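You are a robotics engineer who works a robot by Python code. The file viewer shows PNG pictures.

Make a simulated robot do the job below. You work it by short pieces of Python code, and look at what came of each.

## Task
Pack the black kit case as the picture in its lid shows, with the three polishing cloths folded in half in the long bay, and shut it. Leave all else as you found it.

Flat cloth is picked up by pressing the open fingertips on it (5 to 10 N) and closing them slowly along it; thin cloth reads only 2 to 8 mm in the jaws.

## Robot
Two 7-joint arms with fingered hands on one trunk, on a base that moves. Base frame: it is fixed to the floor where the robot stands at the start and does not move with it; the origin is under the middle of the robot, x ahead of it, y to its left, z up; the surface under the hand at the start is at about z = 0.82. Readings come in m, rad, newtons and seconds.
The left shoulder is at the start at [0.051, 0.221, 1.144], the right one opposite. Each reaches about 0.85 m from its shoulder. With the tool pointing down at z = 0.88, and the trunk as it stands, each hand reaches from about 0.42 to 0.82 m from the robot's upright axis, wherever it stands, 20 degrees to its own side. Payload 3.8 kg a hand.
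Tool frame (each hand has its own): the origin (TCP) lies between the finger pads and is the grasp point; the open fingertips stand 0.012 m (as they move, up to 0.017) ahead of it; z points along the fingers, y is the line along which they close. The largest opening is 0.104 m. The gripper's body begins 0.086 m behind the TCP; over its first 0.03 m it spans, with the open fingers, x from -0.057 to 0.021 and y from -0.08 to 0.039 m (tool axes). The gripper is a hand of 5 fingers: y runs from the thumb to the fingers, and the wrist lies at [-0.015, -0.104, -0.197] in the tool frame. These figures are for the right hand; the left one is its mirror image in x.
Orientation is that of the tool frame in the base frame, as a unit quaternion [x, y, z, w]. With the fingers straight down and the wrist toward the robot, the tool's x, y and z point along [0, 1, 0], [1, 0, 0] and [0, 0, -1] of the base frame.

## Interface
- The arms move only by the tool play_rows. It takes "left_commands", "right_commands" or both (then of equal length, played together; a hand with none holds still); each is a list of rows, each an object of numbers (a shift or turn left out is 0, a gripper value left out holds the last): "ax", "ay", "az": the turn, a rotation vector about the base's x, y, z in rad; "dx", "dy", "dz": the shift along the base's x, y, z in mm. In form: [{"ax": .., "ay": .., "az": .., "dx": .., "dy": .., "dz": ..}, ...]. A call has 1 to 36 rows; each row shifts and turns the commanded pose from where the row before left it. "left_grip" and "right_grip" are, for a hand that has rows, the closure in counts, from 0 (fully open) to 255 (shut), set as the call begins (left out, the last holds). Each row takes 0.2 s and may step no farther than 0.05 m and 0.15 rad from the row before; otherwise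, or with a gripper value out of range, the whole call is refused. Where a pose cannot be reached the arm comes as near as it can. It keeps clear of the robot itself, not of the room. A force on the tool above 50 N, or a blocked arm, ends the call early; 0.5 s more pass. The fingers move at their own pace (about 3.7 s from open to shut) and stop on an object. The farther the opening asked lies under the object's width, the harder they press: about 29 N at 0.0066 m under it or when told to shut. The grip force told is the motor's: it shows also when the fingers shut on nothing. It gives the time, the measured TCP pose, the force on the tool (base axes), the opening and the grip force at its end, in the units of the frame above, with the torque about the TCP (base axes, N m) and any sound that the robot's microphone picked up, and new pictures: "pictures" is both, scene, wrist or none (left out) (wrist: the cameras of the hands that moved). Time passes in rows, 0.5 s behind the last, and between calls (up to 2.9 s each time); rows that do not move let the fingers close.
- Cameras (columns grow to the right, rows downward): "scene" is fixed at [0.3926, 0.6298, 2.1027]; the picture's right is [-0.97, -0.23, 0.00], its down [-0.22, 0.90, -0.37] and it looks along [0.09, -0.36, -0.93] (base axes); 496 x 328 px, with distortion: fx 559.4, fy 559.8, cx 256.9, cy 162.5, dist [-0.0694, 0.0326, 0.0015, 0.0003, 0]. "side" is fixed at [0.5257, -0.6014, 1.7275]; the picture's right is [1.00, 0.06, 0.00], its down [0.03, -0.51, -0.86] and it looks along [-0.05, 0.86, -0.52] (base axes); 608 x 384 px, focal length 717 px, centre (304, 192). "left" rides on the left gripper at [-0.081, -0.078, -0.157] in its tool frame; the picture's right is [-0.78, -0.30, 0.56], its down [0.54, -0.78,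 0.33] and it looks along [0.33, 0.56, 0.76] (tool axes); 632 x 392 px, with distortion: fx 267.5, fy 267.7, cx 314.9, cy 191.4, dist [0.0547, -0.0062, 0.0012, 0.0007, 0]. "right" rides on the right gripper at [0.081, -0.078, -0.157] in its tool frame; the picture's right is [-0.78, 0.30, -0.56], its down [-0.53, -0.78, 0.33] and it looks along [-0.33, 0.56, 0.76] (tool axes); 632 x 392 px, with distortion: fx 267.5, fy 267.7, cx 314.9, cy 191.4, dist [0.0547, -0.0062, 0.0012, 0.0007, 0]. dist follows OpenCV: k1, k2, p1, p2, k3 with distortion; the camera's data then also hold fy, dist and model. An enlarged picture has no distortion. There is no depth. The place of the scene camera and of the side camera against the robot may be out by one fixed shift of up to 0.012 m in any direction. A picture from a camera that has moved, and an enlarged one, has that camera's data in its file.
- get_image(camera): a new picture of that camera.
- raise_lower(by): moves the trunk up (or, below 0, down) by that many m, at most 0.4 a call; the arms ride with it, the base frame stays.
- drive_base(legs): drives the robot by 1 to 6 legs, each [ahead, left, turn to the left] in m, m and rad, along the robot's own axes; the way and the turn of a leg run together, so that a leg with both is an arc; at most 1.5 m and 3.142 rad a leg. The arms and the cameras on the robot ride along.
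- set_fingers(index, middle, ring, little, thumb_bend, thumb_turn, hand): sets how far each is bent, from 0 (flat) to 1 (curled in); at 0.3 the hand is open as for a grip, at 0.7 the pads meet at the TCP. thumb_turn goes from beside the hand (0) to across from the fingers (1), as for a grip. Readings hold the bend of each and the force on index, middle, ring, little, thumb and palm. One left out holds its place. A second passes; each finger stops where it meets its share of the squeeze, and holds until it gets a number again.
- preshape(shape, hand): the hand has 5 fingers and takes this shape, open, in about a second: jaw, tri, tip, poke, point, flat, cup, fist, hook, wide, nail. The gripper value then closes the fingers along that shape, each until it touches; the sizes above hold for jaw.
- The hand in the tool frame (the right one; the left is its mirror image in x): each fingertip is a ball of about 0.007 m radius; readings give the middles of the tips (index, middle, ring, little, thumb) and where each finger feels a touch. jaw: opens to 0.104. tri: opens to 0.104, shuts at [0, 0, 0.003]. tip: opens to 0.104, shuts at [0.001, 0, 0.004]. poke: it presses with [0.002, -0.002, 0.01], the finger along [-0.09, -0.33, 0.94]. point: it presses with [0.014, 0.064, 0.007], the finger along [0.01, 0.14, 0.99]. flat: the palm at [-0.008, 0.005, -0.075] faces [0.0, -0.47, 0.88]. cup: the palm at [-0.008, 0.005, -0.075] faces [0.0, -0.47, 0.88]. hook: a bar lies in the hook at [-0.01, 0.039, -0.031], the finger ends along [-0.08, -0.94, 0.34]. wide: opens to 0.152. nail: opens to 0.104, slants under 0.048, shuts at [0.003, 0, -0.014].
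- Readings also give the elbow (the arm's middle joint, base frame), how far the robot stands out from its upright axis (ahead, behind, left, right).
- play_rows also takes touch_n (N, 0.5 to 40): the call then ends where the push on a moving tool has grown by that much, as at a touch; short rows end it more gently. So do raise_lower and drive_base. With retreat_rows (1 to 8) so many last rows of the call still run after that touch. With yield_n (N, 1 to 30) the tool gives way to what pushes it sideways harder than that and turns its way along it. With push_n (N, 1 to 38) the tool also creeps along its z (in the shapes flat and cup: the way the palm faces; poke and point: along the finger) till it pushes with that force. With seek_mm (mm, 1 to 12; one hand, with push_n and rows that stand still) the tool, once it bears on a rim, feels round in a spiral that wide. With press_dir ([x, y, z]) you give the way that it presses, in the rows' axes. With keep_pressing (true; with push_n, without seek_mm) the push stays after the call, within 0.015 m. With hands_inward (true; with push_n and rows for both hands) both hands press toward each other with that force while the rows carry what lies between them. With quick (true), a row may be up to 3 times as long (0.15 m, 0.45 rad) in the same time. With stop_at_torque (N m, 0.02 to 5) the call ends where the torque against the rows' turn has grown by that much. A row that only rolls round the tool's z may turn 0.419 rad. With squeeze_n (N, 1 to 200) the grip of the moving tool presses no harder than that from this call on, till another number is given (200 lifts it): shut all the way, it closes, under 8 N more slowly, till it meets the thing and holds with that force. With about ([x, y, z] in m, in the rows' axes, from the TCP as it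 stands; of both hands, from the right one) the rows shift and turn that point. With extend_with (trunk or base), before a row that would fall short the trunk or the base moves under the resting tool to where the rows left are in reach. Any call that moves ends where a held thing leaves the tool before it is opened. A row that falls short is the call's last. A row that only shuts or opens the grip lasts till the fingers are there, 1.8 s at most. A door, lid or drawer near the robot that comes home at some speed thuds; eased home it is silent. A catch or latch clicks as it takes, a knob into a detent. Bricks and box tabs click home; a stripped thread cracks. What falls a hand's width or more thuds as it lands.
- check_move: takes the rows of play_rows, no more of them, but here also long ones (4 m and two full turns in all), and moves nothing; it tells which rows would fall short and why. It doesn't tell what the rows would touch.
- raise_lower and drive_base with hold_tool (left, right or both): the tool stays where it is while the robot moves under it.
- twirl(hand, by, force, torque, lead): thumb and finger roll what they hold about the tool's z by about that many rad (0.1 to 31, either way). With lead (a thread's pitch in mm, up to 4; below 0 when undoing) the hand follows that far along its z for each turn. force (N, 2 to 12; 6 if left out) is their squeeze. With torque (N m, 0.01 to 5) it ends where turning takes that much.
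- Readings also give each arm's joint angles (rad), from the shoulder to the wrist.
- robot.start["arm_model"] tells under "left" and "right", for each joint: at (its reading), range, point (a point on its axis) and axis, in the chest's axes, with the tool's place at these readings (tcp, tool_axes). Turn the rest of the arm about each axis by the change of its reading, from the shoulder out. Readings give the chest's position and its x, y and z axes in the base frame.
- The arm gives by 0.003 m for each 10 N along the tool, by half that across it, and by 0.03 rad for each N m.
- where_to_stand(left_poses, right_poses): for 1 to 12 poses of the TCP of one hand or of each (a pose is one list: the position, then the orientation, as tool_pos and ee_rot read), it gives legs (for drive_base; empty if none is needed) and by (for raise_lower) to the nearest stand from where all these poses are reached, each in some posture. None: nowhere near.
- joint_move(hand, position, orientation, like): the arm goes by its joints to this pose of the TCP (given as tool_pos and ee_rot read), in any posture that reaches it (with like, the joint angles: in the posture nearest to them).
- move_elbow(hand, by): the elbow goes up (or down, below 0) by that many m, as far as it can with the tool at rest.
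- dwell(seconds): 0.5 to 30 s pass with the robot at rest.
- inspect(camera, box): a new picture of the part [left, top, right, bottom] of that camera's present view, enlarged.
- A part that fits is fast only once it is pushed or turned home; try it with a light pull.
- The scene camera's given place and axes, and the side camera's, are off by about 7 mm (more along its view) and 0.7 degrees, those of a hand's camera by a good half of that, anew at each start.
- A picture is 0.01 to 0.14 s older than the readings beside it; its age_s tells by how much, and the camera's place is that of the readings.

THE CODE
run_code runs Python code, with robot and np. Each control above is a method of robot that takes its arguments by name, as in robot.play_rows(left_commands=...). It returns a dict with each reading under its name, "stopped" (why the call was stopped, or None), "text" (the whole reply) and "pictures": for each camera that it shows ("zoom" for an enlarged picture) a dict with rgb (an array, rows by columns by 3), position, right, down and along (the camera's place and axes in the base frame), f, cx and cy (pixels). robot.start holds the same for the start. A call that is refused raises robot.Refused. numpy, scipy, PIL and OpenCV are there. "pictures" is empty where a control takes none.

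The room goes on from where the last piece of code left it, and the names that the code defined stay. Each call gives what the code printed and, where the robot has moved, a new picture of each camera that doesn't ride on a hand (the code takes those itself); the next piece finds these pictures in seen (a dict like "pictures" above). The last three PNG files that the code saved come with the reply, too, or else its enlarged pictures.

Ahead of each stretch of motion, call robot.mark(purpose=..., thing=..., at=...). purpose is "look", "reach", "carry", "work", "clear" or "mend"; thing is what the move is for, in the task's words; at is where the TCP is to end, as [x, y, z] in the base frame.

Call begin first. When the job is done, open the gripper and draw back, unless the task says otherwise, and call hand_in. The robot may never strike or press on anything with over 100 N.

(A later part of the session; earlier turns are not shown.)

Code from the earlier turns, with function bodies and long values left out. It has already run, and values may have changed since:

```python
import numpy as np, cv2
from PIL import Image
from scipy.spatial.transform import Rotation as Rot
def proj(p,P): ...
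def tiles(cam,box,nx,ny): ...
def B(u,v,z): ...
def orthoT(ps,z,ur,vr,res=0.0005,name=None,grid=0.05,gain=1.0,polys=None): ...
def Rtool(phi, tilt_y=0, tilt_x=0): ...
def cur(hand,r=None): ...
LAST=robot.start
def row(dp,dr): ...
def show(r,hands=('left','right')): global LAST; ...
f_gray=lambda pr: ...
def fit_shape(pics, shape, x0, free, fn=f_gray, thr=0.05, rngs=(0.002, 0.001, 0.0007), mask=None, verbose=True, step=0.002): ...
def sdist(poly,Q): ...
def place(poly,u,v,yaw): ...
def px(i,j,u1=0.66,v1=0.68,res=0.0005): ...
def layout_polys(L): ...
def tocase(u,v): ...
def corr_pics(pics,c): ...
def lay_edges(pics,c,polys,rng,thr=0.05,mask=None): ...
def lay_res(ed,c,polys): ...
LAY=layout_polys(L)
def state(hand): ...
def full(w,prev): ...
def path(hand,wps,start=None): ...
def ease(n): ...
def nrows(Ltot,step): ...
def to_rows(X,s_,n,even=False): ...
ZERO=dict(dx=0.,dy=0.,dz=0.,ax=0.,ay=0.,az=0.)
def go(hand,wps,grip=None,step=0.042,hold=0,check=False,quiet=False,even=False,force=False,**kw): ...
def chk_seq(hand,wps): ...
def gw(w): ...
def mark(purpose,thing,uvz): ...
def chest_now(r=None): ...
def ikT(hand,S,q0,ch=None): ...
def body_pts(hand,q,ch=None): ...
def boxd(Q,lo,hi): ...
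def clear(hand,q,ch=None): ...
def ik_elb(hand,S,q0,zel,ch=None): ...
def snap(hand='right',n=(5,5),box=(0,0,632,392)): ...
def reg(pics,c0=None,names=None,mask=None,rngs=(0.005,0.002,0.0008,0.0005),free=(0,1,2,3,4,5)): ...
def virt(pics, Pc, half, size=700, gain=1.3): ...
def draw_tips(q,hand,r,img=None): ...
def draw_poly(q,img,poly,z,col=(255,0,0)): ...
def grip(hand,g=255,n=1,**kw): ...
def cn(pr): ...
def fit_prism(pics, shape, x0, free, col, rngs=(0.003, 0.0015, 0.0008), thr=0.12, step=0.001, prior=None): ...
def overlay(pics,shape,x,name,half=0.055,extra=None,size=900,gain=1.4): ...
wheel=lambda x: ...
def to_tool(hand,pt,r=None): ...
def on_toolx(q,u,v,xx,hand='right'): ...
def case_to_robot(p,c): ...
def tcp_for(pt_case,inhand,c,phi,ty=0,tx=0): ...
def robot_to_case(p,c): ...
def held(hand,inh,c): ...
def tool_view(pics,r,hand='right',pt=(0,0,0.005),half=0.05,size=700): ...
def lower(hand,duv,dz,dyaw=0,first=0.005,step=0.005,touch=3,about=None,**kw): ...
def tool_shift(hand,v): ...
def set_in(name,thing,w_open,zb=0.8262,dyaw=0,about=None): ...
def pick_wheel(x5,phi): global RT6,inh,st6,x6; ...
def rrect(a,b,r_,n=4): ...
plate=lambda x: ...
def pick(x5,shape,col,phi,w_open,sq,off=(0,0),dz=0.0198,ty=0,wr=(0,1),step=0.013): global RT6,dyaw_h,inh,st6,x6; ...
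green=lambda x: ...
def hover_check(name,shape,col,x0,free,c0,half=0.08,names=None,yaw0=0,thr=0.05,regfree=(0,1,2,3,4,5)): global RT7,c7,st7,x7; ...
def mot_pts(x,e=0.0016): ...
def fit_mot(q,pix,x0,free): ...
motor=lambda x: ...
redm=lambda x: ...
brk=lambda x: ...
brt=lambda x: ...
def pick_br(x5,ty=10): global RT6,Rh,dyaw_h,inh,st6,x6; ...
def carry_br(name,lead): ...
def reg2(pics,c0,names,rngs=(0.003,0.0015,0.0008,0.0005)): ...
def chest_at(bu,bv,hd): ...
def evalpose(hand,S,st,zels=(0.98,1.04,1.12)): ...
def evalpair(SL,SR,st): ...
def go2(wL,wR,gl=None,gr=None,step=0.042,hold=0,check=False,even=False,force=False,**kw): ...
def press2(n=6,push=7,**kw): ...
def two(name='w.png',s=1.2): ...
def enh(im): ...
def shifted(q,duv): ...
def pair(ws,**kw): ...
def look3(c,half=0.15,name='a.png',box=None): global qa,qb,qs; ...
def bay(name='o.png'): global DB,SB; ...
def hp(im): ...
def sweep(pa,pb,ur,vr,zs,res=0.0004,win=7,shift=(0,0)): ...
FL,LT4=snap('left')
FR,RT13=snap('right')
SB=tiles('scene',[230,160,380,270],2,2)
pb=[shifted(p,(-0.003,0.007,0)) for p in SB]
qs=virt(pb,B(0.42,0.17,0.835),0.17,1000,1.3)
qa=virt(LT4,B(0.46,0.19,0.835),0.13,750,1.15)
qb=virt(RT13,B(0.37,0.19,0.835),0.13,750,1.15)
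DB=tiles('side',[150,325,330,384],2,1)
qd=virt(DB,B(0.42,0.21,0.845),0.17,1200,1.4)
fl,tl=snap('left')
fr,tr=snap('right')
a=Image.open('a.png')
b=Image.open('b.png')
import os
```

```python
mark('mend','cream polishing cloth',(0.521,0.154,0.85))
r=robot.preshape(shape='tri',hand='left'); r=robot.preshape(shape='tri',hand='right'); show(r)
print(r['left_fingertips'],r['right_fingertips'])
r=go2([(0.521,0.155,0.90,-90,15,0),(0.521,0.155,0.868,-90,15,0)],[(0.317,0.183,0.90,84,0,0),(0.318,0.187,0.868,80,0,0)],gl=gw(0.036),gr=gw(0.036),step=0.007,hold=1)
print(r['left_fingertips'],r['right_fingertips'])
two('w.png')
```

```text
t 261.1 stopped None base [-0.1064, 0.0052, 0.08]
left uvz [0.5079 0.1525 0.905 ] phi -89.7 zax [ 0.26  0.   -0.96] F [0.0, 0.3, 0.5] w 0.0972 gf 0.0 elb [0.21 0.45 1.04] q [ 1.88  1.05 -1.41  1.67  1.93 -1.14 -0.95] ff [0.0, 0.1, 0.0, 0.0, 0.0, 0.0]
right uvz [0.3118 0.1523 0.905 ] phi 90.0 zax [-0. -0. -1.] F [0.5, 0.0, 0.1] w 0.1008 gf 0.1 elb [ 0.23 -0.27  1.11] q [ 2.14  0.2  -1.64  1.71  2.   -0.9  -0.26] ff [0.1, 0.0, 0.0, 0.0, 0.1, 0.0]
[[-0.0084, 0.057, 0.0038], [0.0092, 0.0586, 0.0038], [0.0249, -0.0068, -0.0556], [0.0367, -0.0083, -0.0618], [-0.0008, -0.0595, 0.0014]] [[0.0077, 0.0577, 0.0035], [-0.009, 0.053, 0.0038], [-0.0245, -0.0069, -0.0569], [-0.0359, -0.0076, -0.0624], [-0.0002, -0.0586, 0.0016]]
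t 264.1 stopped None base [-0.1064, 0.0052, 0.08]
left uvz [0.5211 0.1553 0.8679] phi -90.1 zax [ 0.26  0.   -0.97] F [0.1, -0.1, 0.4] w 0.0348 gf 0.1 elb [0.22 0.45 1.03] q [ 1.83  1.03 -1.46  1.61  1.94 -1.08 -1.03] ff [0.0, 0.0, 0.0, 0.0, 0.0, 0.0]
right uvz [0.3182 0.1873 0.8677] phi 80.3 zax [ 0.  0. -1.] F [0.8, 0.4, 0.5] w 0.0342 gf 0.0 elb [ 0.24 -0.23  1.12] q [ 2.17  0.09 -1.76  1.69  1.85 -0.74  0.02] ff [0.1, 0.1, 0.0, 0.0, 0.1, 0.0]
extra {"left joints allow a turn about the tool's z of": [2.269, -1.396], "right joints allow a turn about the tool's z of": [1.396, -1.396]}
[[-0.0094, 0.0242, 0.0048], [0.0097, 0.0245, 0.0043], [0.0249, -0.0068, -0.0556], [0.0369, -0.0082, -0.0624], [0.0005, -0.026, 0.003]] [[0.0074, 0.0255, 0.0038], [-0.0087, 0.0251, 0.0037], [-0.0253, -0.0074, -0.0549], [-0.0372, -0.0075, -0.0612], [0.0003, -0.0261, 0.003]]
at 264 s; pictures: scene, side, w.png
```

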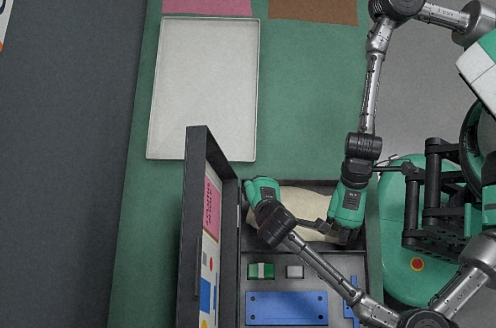

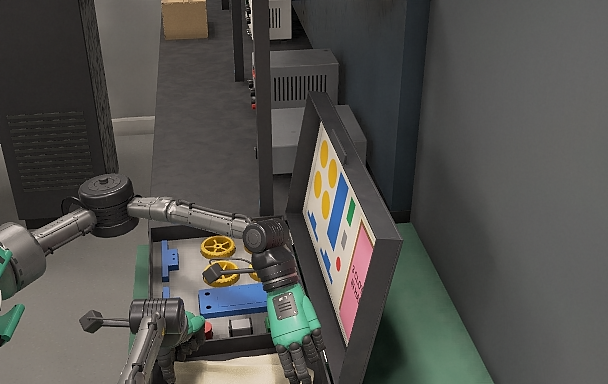

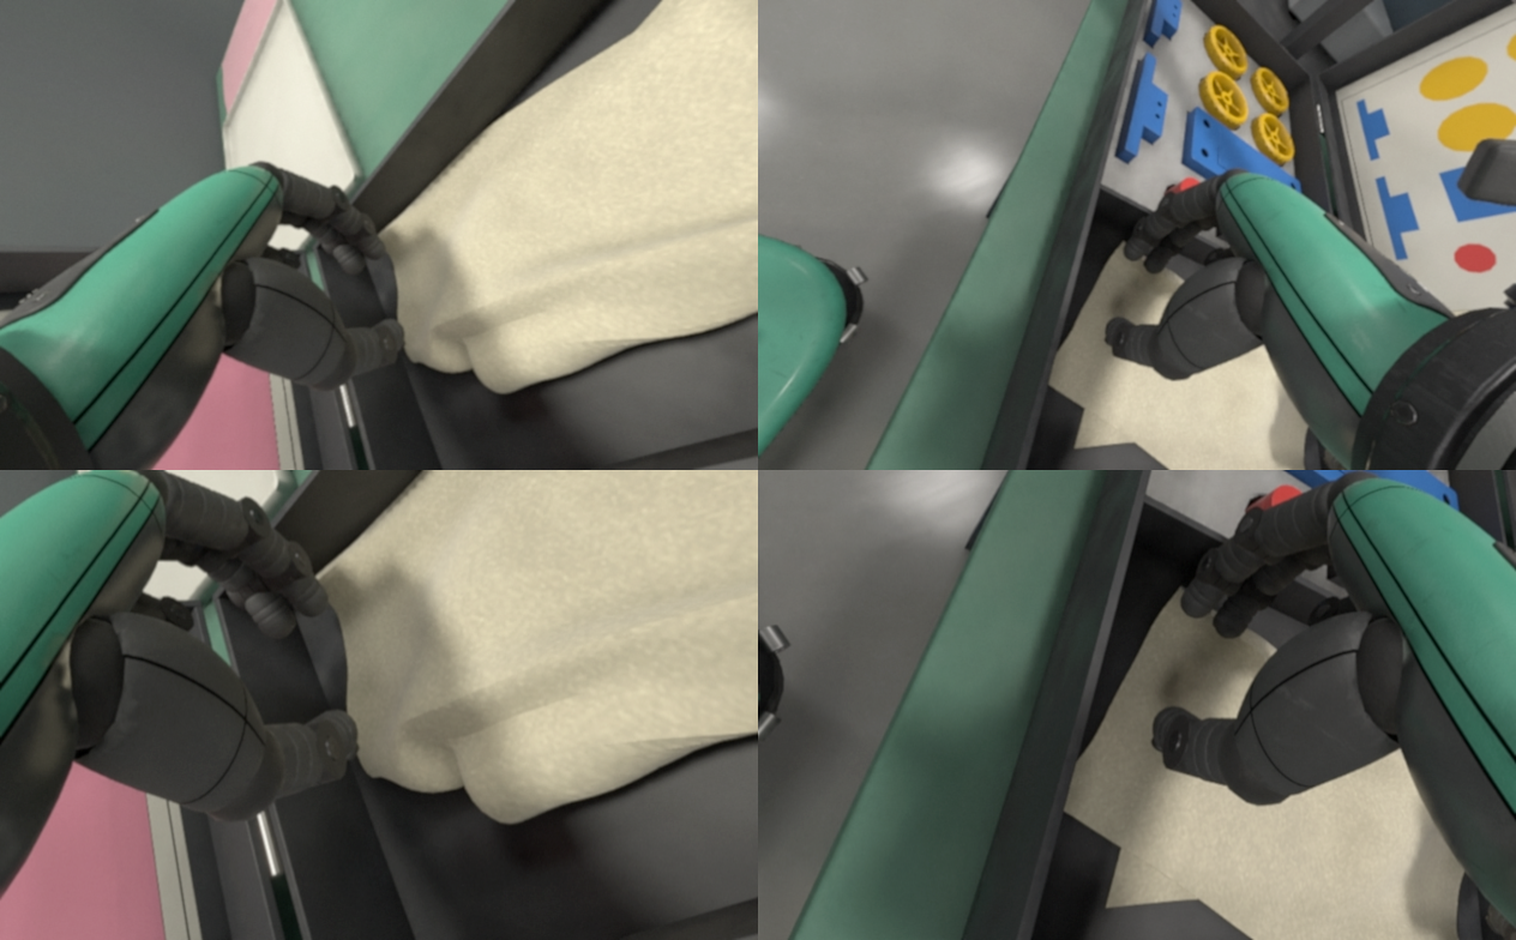

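```python
r=go2([(0.521,0.155,0.841,-90,15,0)],[(0.320,0.187,0.841,80,0,0)],step=0.008,touch_n=4)
if not r.get('stopped'):
    r=press2(4,5,press_dir=[0,0,-1])
two('w.png')
```

```text
t 265.7 stopped None base [-0.1064, 0.0052, 0.08]
left uvz [0.5214 0.1548 0.8407] phi -90.0 zax [ 0.26 -0.   -0.97] F [0.2, 0.2, 0.7] w 0.0348 gf 0.2 elb [0.22 0.45 1.02] q [ 1.78  1.03 -1.46  1.62  1.92 -1.03 -1.06] ff [0.1, 0.0, 0.0, 0.0, 0.1, 0.0]
right uvz [0.3198 0.1868 0.8406] phi 79.8 zax [ 0.  0. -1.] F [0.2, 0.0, 0.4] w 0.0342 gf 0.0 elb [ 0.24 -0.23  1.1 ] q [ 2.13  0.08 -1.8   1.69  1.79 -0.7   0.05] ff [0.0, 0.0, 0.1, 0.0, 0.0, 0.1]
extra {"left joints allow a turn about the tool's z of": [2.269, -1.396], "right joints allow a turn about the tool's z of": [1.396, -1.396]}
t 267.0 stopped None base [-0.1064, 0.0052, 0.08]
left uvz [0.5212 0.1546 0.8352] phi -90.0 zax [ 0.26 -0.01 -0.97] F [-0.5, 0.3, 3.9] w 0.0348 gf 0.1 elb [0.22 0.45 1.02] q [ 1.76  1.04 -1.46  1.61  1.92 -1.02 -1.06] ff [2.5, 0.0, 0.0, 0.0, 0.1, 0.1]
right uvz [0.3196 0.1872 0.8374] phi 79.8 zax [ 0.    0.01 -1.  ] F [1.2, 0.1, 4.2] w 0.0348 gf 0.2 elb [ 0.24 -0.23  1.1 ] q [ 2.12  0.08 -1.8   1.7   1.78 -0.68  0.05] ff [0.0, 0.0, 0.0, 0.0, 0.0, 0.1]
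extra {'left_mean force': [0.13, 0.18, 1.29], 'left_touch': [[-0.0113, 0.024, 0.012], None, None, None, None], 'right_mean force': [0.58, -0.02, 2.56], "left joints allow a turn about the tool's z of": [2.269, -1.396], "right joints allow a turn about the tool's z of": [1.571, -1.396]}
at 267 s; pictures: scene, side, w.png
```

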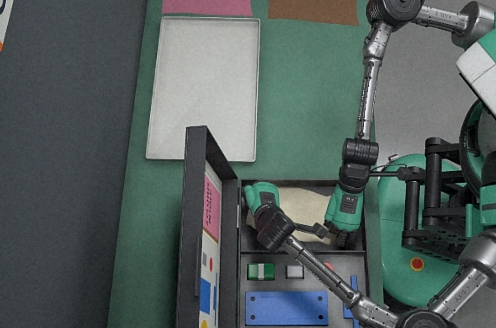

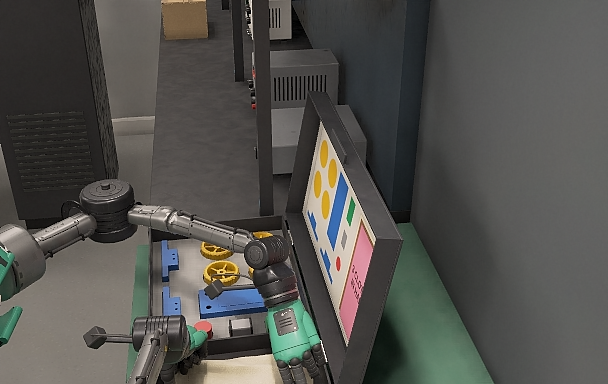

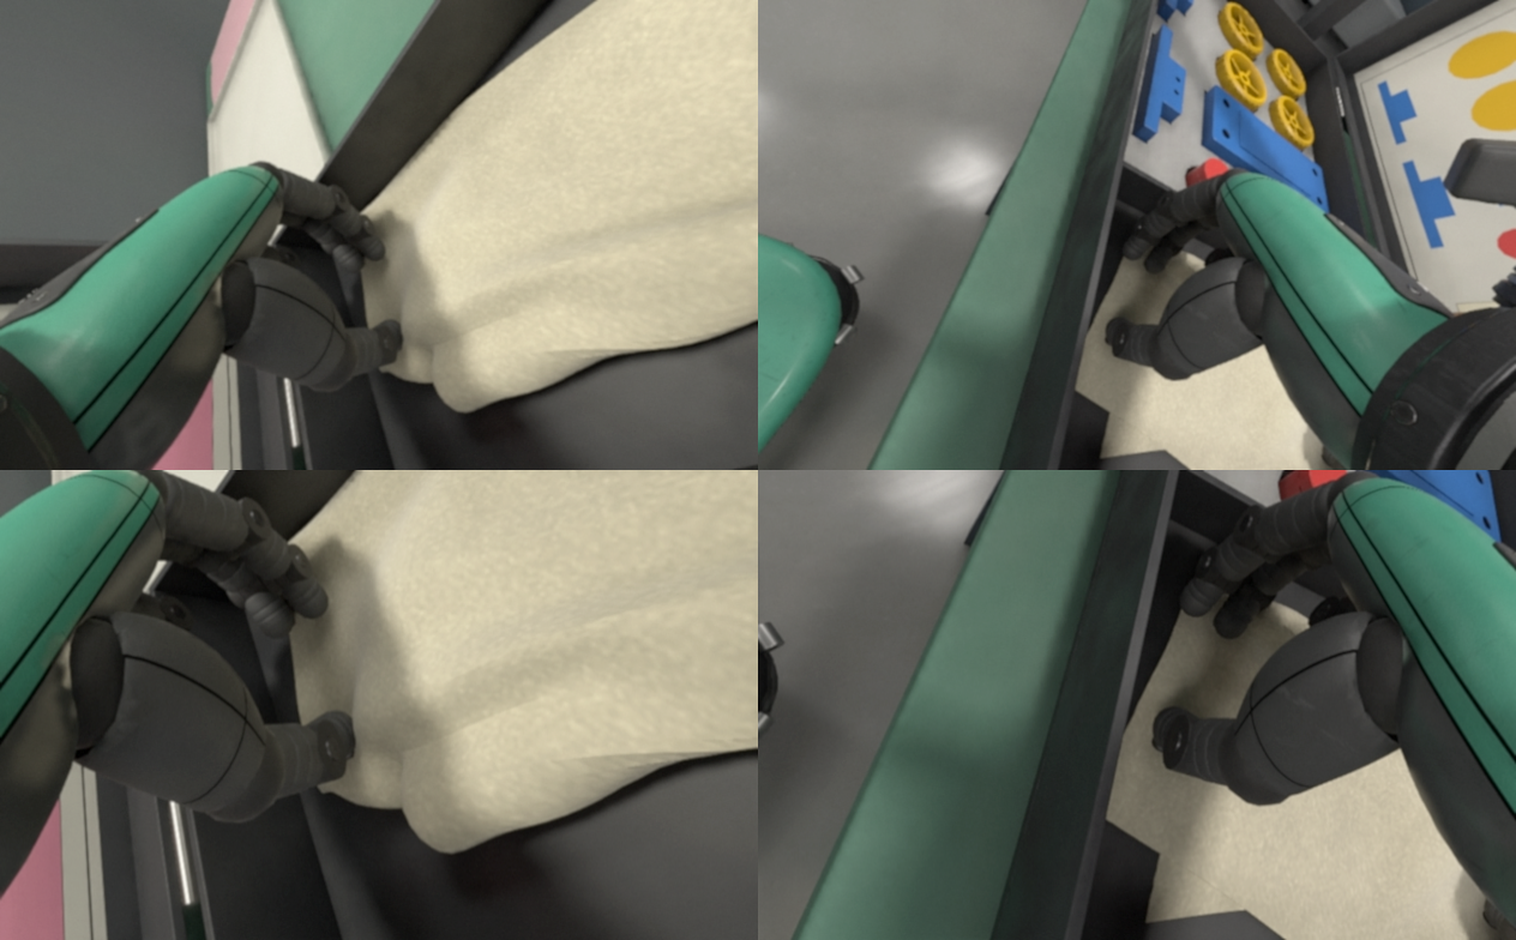

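```python
r=press2(8,6,press_dir=[0,0,-1],left_grip=255,right_grip=255,squeeze_n=200)
print(r['left_fingertips'],r['right_fingertips'])
two('w.png')
```

```text
t 276.6 stopped None base [-0.1064, 0.0052, 0.08]
left uvz [0.5207 0.1548 0.8351] phi -90.0 zax [ 0.26 -0.01 -0.97] F [0.3, 1.3, 5.2] w 0.0 gf 28.9 elb [0.22 0.45 1.02] q [ 1.76  1.04 -1.46  1.62  1.92 -1.02 -1.06] ff [0.0, 0.1, 0.1, 0.0, 0.1, 0.0]
right uvz [0.319  0.1872 0.8381] phi 79.8 zax [ 0.    0.01 -1.  ] F [1.0, 0.6, 6.5] w 0.0 gf 28.7 elb [ 0.24 -0.23  1.1 ] q [ 2.12  0.08 -1.8   1.7   1.78 -0.69  0.05] ff [0.0, 0.0, 0.0, 0.0, 0.1, 0.1]
extra {'left_mean force': [0.36, 1.28, 5.25], 'right_mean force': [0.87, 0.16, 5.99], "left joints allow a turn about the tool's z of": [2.269, -1.396], "right joints allow a turn about the tool's z of": [1.571, -1.396]}
[[-0.0083, 0.0026, 0.0043], [0.0084, -0.0009, 0.0043], [0.0253, -0.0039, -0.065], [0.0369, -0.005, -0.0714], [0.0001, -0.0001, 0.0022]] [[0.0086, -0.0007, 0.0034], [-0.0079, 0.0058, 0.0037], [-0.025, -0.0054, -0.0662], [-0.0372, -0.005, -0.0707], [-0.0007, -0.0073, 0.0038]]
at 277 s; pictures: scene, side, w.png
```

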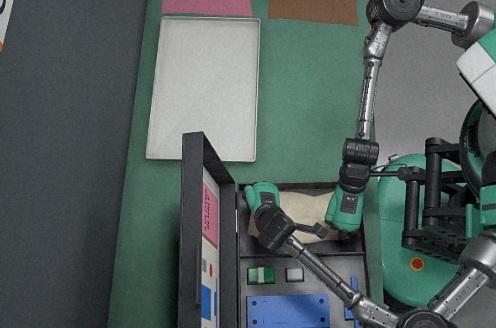

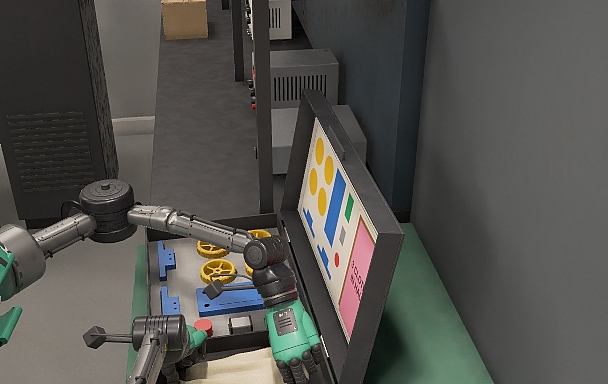

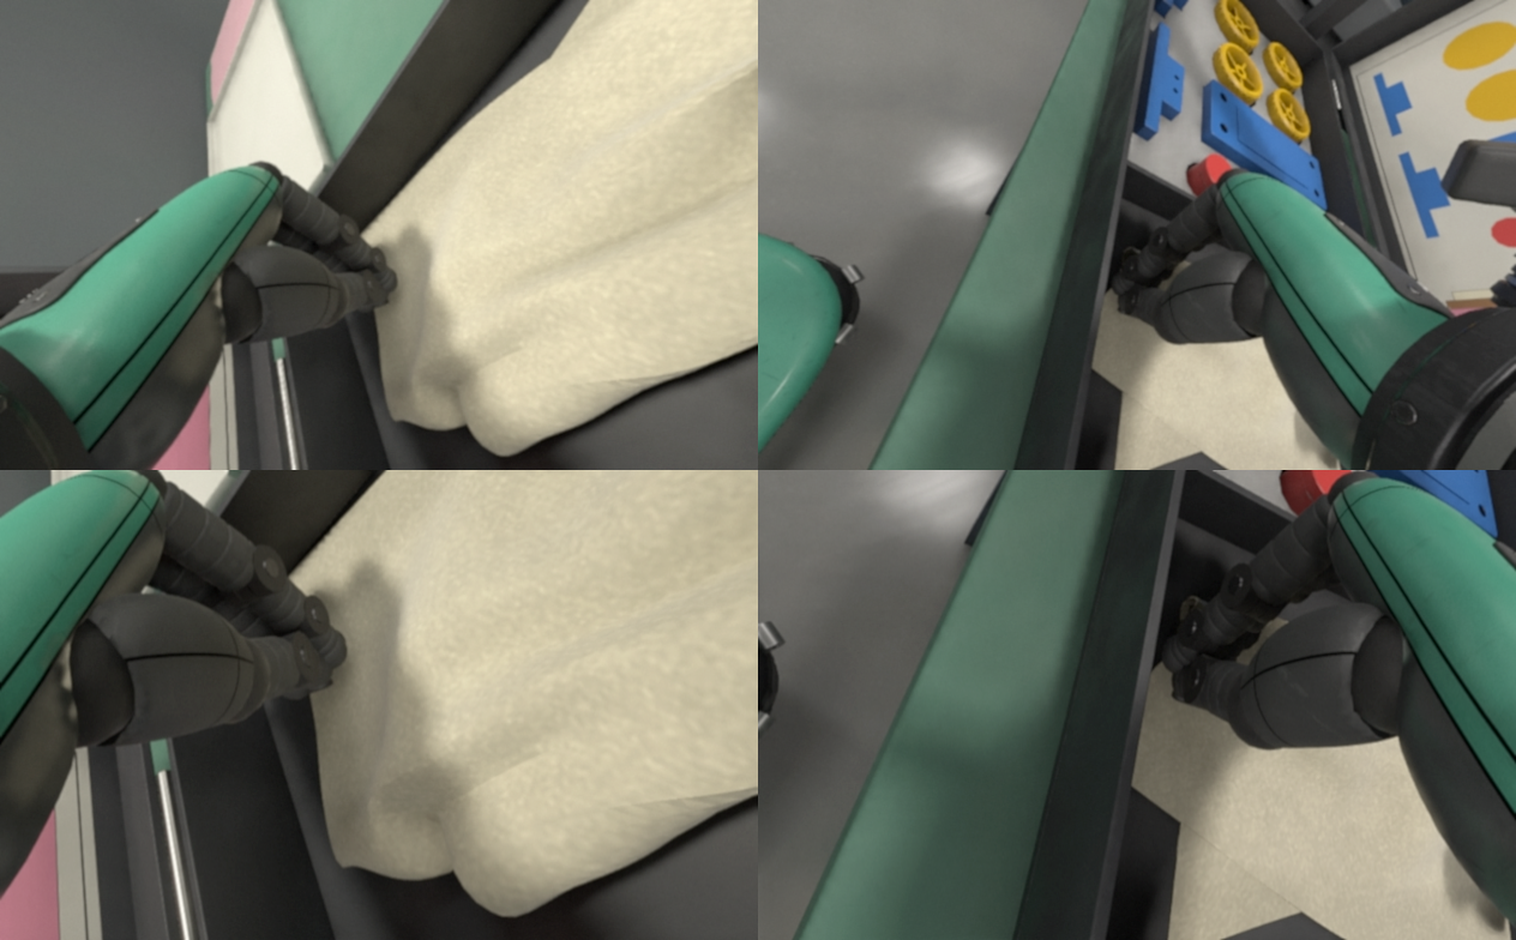

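```python
SA=[shifted(p,(-0.003,0.007,0)) for p in tiles('scene',[170,120,400,328],4,4)]
orthoT(SA,0.872,(0.22,0.66),(0.03,0.52),0.0005,'o.png',gain=1.4)
fl,tl=snap('left'); fr,tr=snap('right')
qa=virt(tl,B(0.52,0.155,0.835),0.06,700,1.2); qb=virt(tr,B(0.32,0.187,0.835),0.06,700,1.7)
Image.fromarray(np.hstack([qa['rgb'],qb['rgb']])).save('a.png')
```

```text
at 283 s; pictures: o.png, a.png
```

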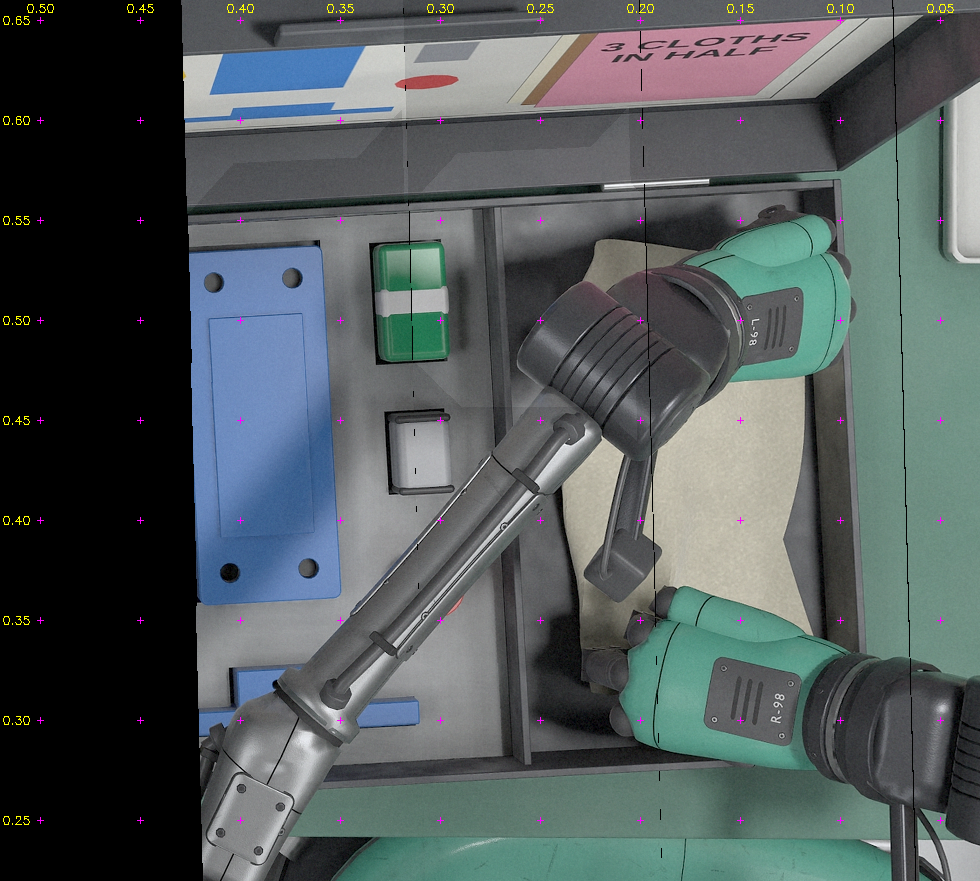

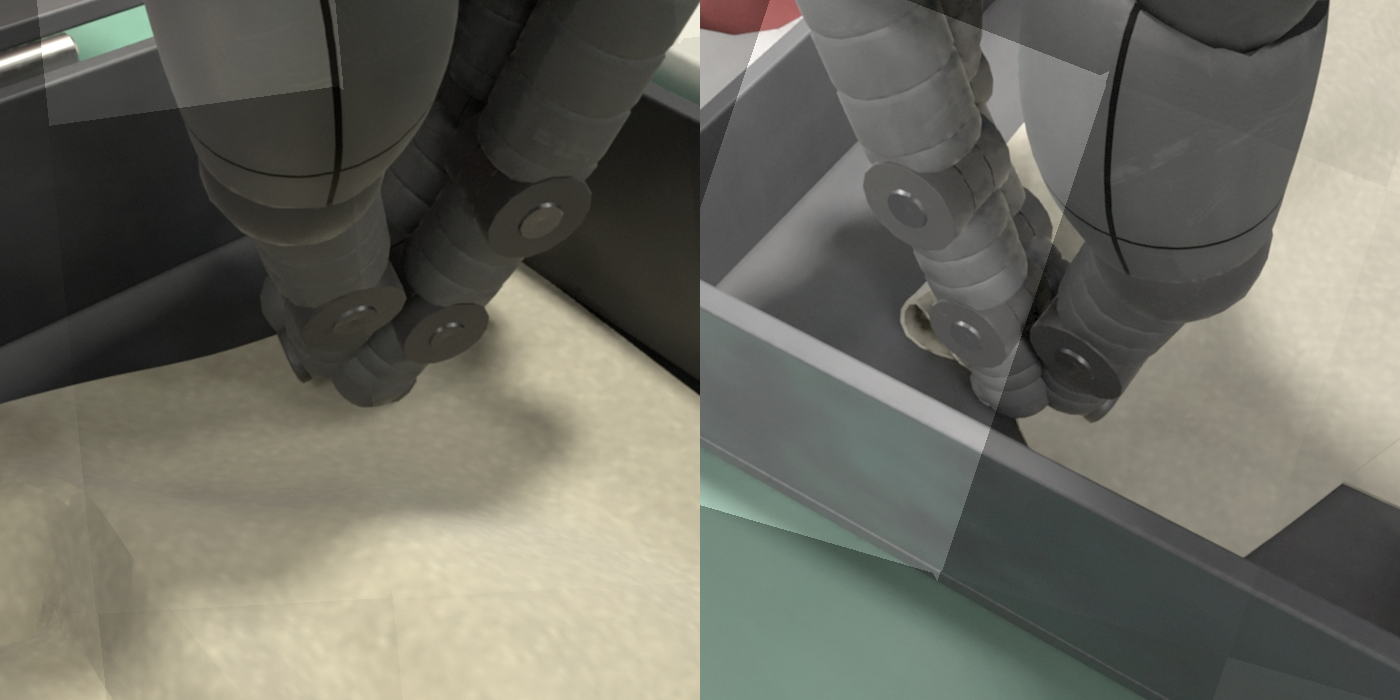

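```python
r=go2([(0.5207,0.155,0.878,-90,15,0)],[(0.319,0.187,0.878,80,0,0)],step=0.012)
two('w.png')
```

```text
t 287.6 stopped None base [-0.1064, 0.0052, 0.08]
left uvz [0.5212 0.1545 0.8754] phi -90.1 zax [ 0.26  0.   -0.97] F [0.2, 0.4, 0.2] w 0.0 gf 3.4 elb [0.22 0.45 1.03] q [ 1.82  1.03 -1.42  1.61  1.92 -1.11 -1.02] ff [0.0, 0.0, 0.0, 0.0, 0.0, 0.0]
right uvz [0.3195 0.1861 0.8754] phi 79.9 zax [ 0.   -0.01 -1.  ] F [0.4, -0.1, 0.3] w 0.0 gf 29.3 elb [ 0.24 -0.24  1.12] q [ 2.15  0.09 -1.72  1.68  1.83 -0.78  0.03] ff [0.1, 0.0, 0.0, 0.0, 0.1, 0.0]
extra {"left joints allow a turn about the tool's z of": [2.269, -1.396], "right joints allow a turn about the tool's z of": [1.396, -1.396]}
at 288 s; pictures: scene, side, w.png
```

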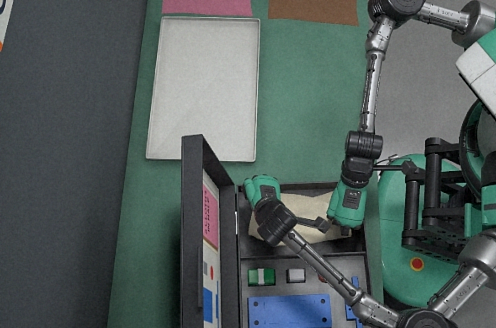

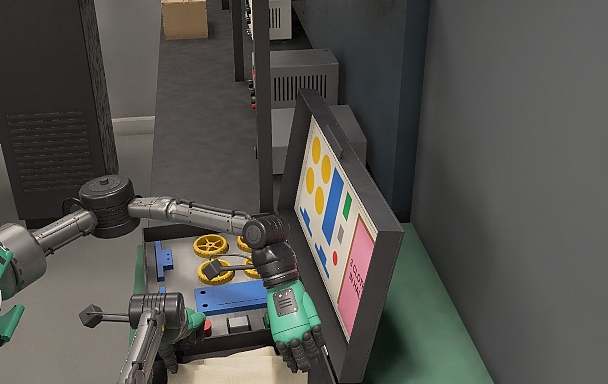

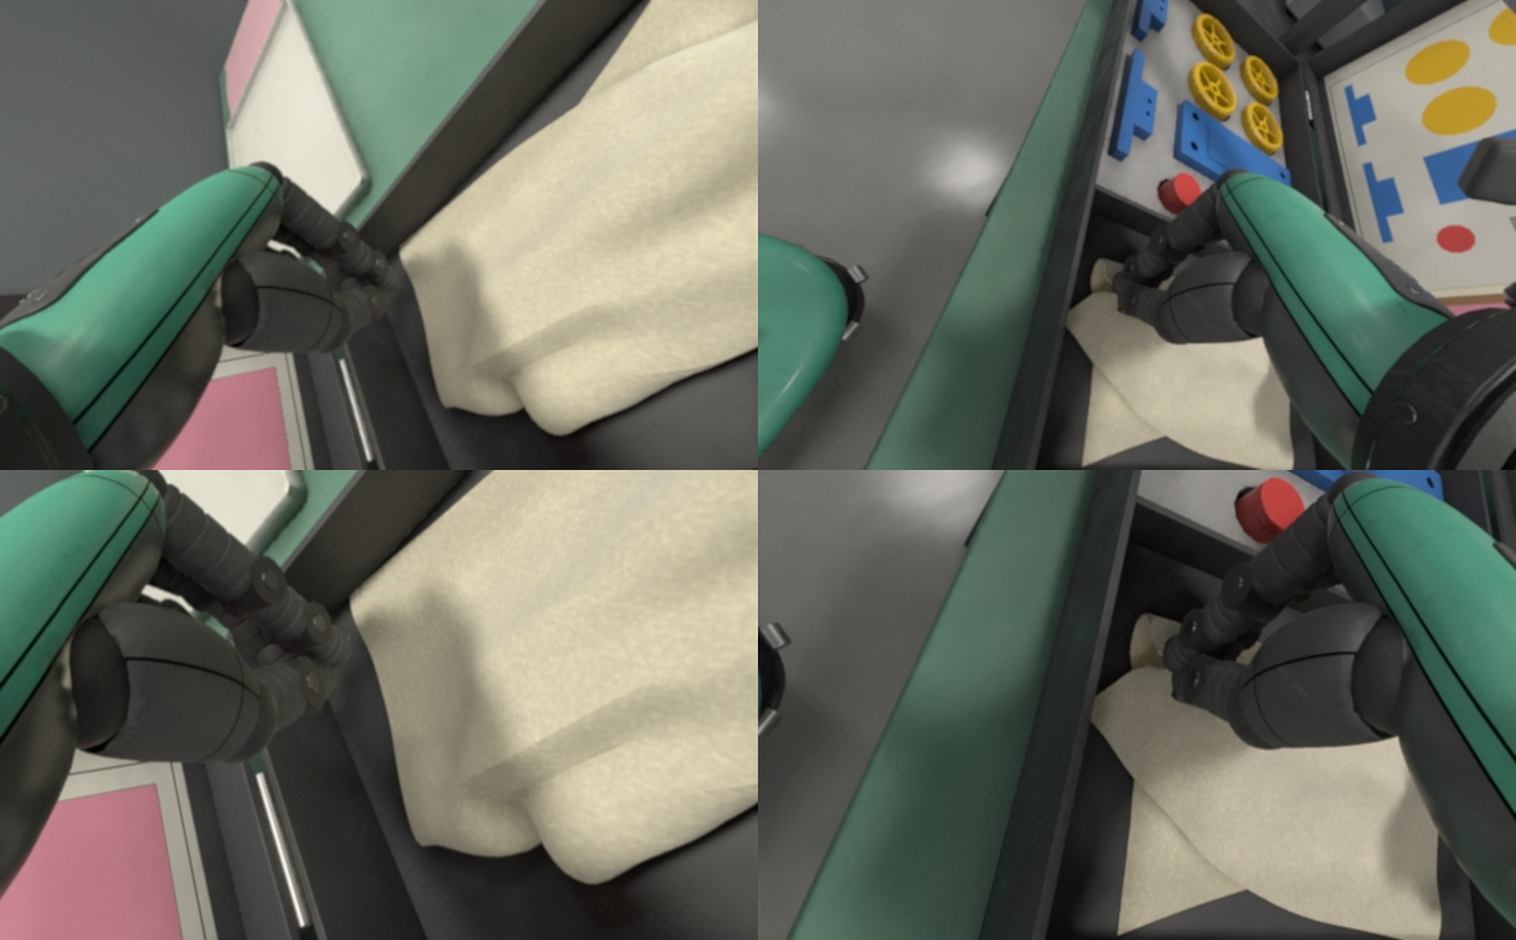

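```python
SA=[shifted(p,(-0.003,0.007,0)) for p in tiles('scene',[170,120,400,328],4,4)]
orthoT(SA,0.872,(0.24,0.62),(0.05,0.42),0.0005,'o.png',gain=1.4)
sd=tiles('side',[240,280,360,384],2,2)
q=virt(sd,B(0.52,0.14,0.90),0.09,800,1.6); 
im=q['rgb'].copy()
P,R=cur('left')
for t_ in LAST['left_fingertips']+[[0,0,0]]:
    uv=proj(q,P+R@np.array(t_))[0]; cv2.circle(im,(int(uv[0]),int(uv[1])),4,(255,0,0),1)
for z_ in (-0.02,-0.04,-0.06):
    for x_ in (0.03,0.05):
        uv=proj(q,P+R@np.array([x_,0.035,z_]))[0]; cv2.drawMarker(im,(int(uv[0]),int(uv[1])),(255,255,0),cv2.MARKER_CROSS,8,1)
Image.fromarray(im).save('a.png')
fl,tl=snap('left')
orthoT(tl,0.832,(0.40,0.60),(0.08,0.30),0.00025,'b.png',gain=1.1,grid=0.02)
```

```text
at 290 s; pictures: o.png, a.png, b.png
```

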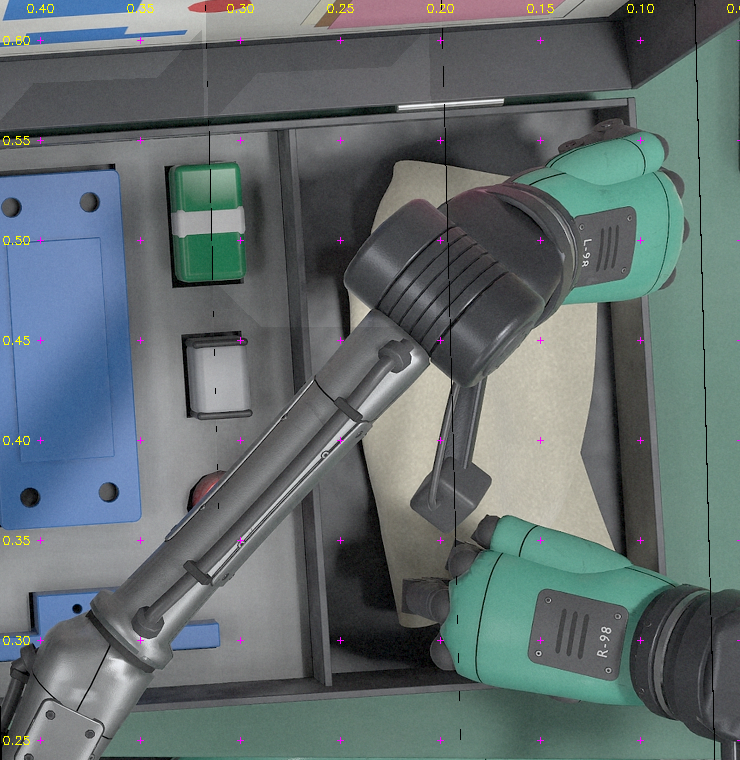

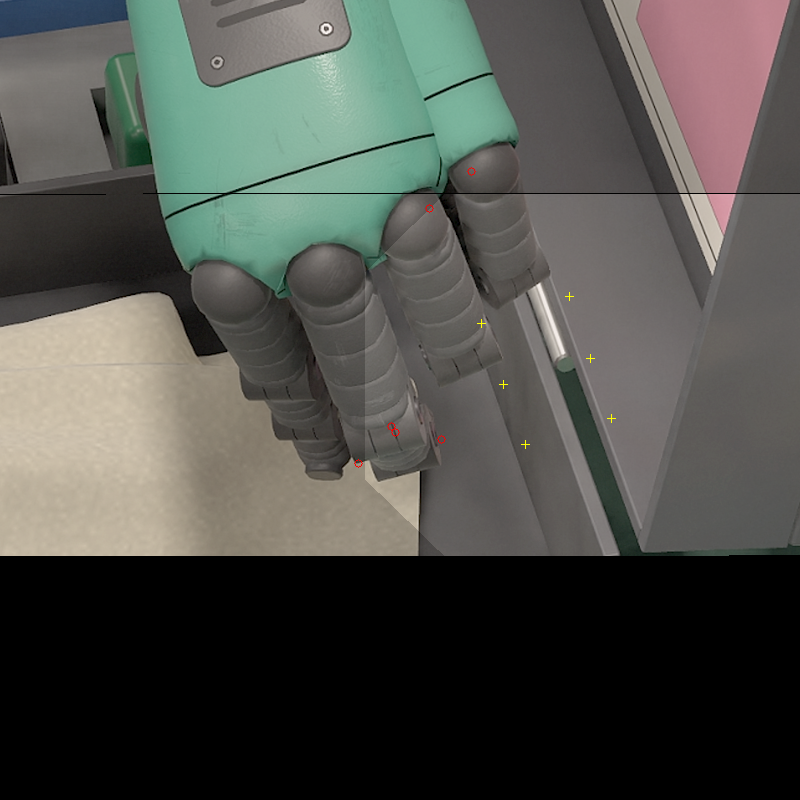

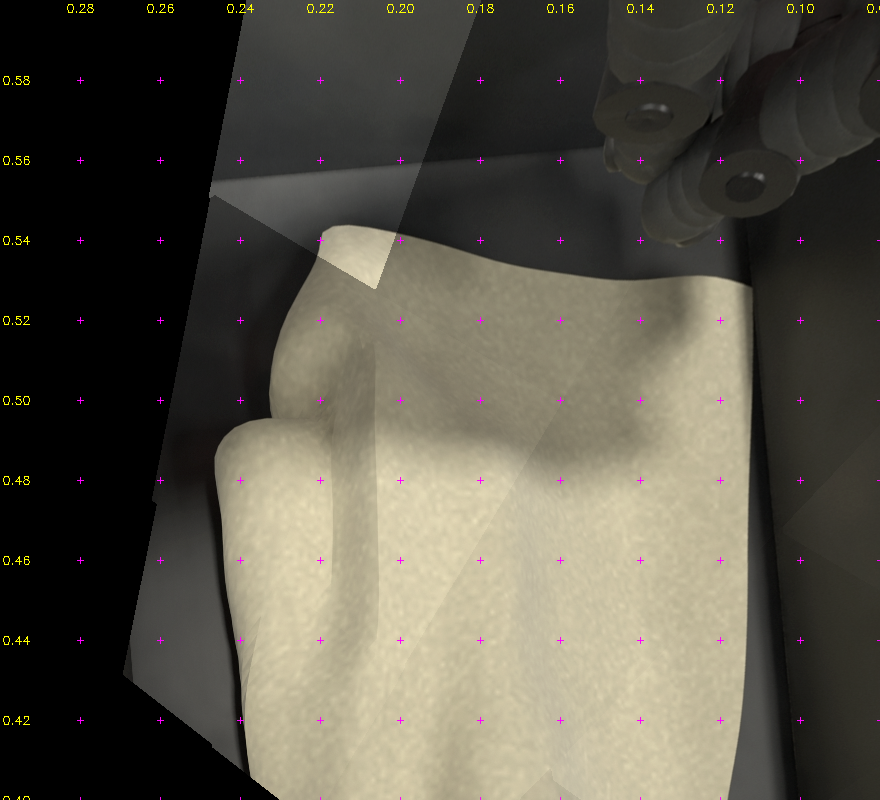

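```python
mark('mend','cream polishing cloth',(0.513,0.168,0.838))
r=go('left',[(0.513,0.168,0.868,-90,0,-2),(0.513,0.168,0.85,-90,0,-2)],grip=gw(0.040),step=0.014)
print(r['left_fingertips'])
r=go('left',[(0.513,0.168,0.839,-90,0,-2)],step=0.006,touch_n=4)
print(r['left_fingertips'])
two('w.png')
```

```text
t 292.2 stopped None base [-0.1064, 0.0051, 0.08]
left uvz [0.5133 0.1688 0.8495] phi -89.9 zax [ 0.   -0.03 -1.  ] F [0.0, 0.1, 0.6] w 0.0398 gf 0.1 elb [0.24 0.43 1.02] q [ 1.76  0.94 -1.4   1.39  2.08 -1.3  -1.06] ff [0.1, 0.1, 0.0, 0.1, 0.0, 0.0]
extra {"left joints allow a turn about the tool's z of": [1.745, -4.014]}
[[-0.0094, 0.0268, 0.0042], [0.0084, 0.0267, 0.0039], [0.0246, -0.0072, -0.0549], [0.0365, -0.008, -0.0612], [-0.0001, -0.0277, 0.0035]]
t 293.0 stopped None base [-0.1064, 0.0052, 0.08]
left uvz [0.5127 0.1682 0.8387] phi -89.8 zax [ 0.   -0.03 -1.  ] F [-0.2, 0.0, 0.4] w 0.0398 gf 0.1 elb [0.23 0.43 1.02] q [ 1.77  0.95 -1.44  1.4   2.1  -1.26 -1.08] ff [0.1, 0.0, 0.0, 0.0, 0.0, 0.0]
extra {"left joints allow a turn about the tool's z of": [1.92, -4.014]}
[[-0.0094, 0.0268, 0.0042], [0.0084, 0.0267, 0.0039], [0.0246, -0.0072, -0.0549], [0.0365, -0.008, -0.0612], [-0.0001, -0.0277, 0.0035]]
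at 293 s; pictures: scene, side, w.png
```

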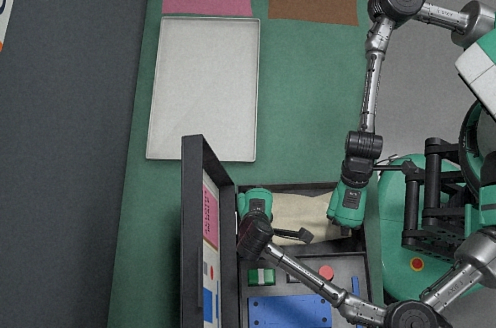

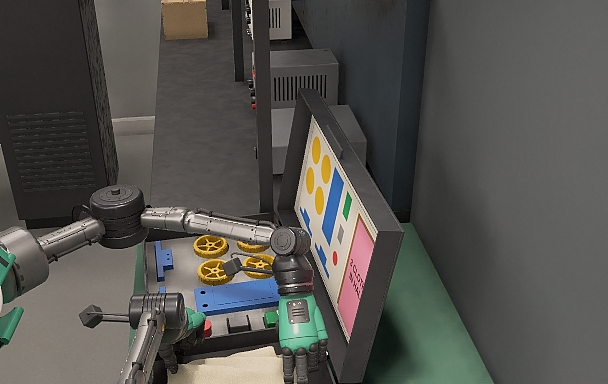

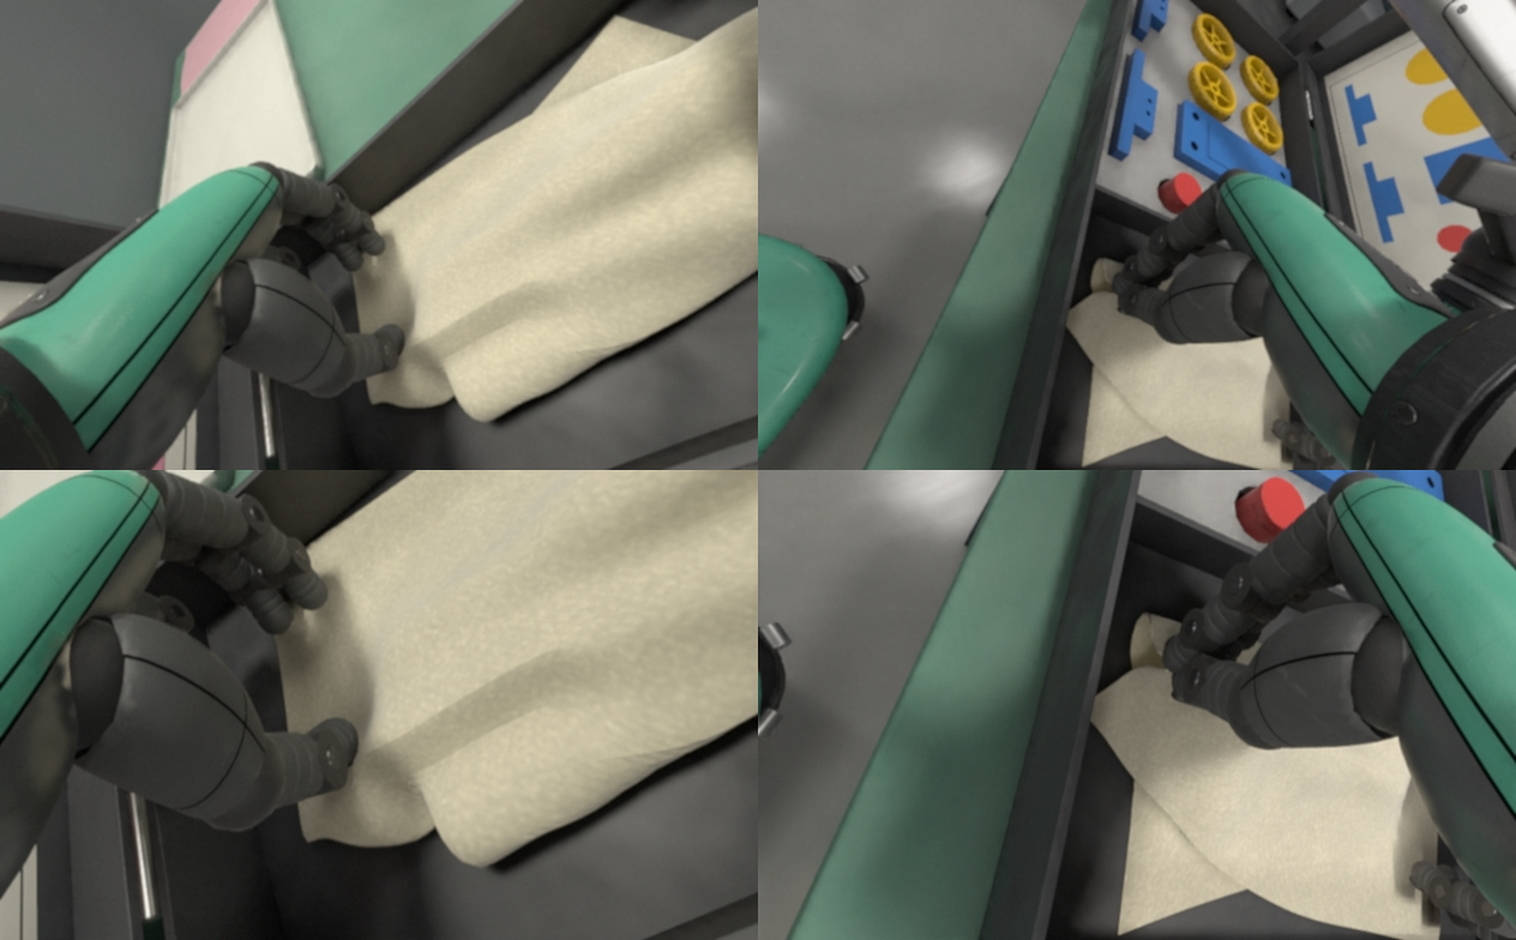

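```python
s=state('left')
rv=Rot.from_matrix(Rtool(-90,0,-0.7)@Rtool(*s[3:]).T).as_rotvec()
r=robot.play_rows(left_commands=[row(B(-0.001,0,0),rv)]+[ZERO]*4,push_n=7,press_dir=[0,0,-1]); show(r,('left',))
r=robot.play_rows(left_commands=[ZERO]*8,push_n=7,press_dir=[0,0,-1],left_grip=255,squeeze_n=200); show(r,('left',)); print(r['left_fingertips'])
s=state('left')
r=go('left',[(s[0],s[1],0.876,-90,0,0)],step=0.012); print(r['left_fingertips'])
two('w.png')
```

```text
t 294.5 stopped None base [-0.1064, 0.0052, 0.08]
left uvz [0.5122 0.1671 0.8338] phi -90.3 zax [ 0.   -0.01 -1.  ] F [-0.2, 1.0, 9.1] w 0.039 gf 0.1 elb [0.24 0.43 1.02] q [ 1.77  0.93 -1.44  1.39  2.08 -1.27 -1.08] ff [0.0, 0.0, 0.0, 0.0, 0.0, 0.1]
extra {'left_mean force': [-0.13, 0.54, 5.2], 'right_mean force': [0.19, 0.31, 0.15], "left joints allow a turn about the tool's z of": [1.92, -4.014]}
t 298.2 stopped None base [-0.1064, 0.0051, 0.08]
left uvz [0.512  0.167  0.8325] phi -90.3 zax [-0.   -0.02 -1.  ] F [-0.3, -0.1, 6.1] w 0.0 gf 28.8 elb [0.24 0.43 1.02] q [ 1.76  0.94 -1.44  1.39  2.08 -1.27 -1.08] ff [0.0, 0.0, 0.1, 0.0, 0.0, 0.1]
extra {'left_mean force': [0.51, 0.31, 6.28], 'right_mean force': [0.31, -0.04, 0.17], "left joints allow a turn about the tool's z of": [1.92, -4.014]}
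[[-0.0082, -0.0016, 0.0037], [0.0091, -0.0022, 0.0028], [0.0249, -0.0048, -0.0658], [0.0374, -0.0048, -0.0704], [-0.0006, -0.0009, 0.0023]]
t 299.7 stopped None base [-0.1064, 0.0052, 0.08]
left uvz [0.5117 0.1675 0.8725] phi -89.8 zax [-0. -0. -1.] F [0.0, 0.2, 0.2] w 0.0 gf 3.2 elb [0.24 0.43 1.03] q [ 1.82  0.93 -1.41  1.39  2.07 -1.34 -1.01] ff [0.1, 0.0, 0.0, 0.0, 0.0, 0.0]
extra {"left joints allow a turn about the tool's z of": [1.745, -4.014]}
[[-0.0092, 0.0044, 0.004], [0.0098, 0.0022, 0.0024], [0.0249, -0.0059, -0.0633], [0.0374, -0.006, -0.068], [-0.0012, -0.0016, 0.0007]]
at 300 s; pictures: scene, side, w.png
```

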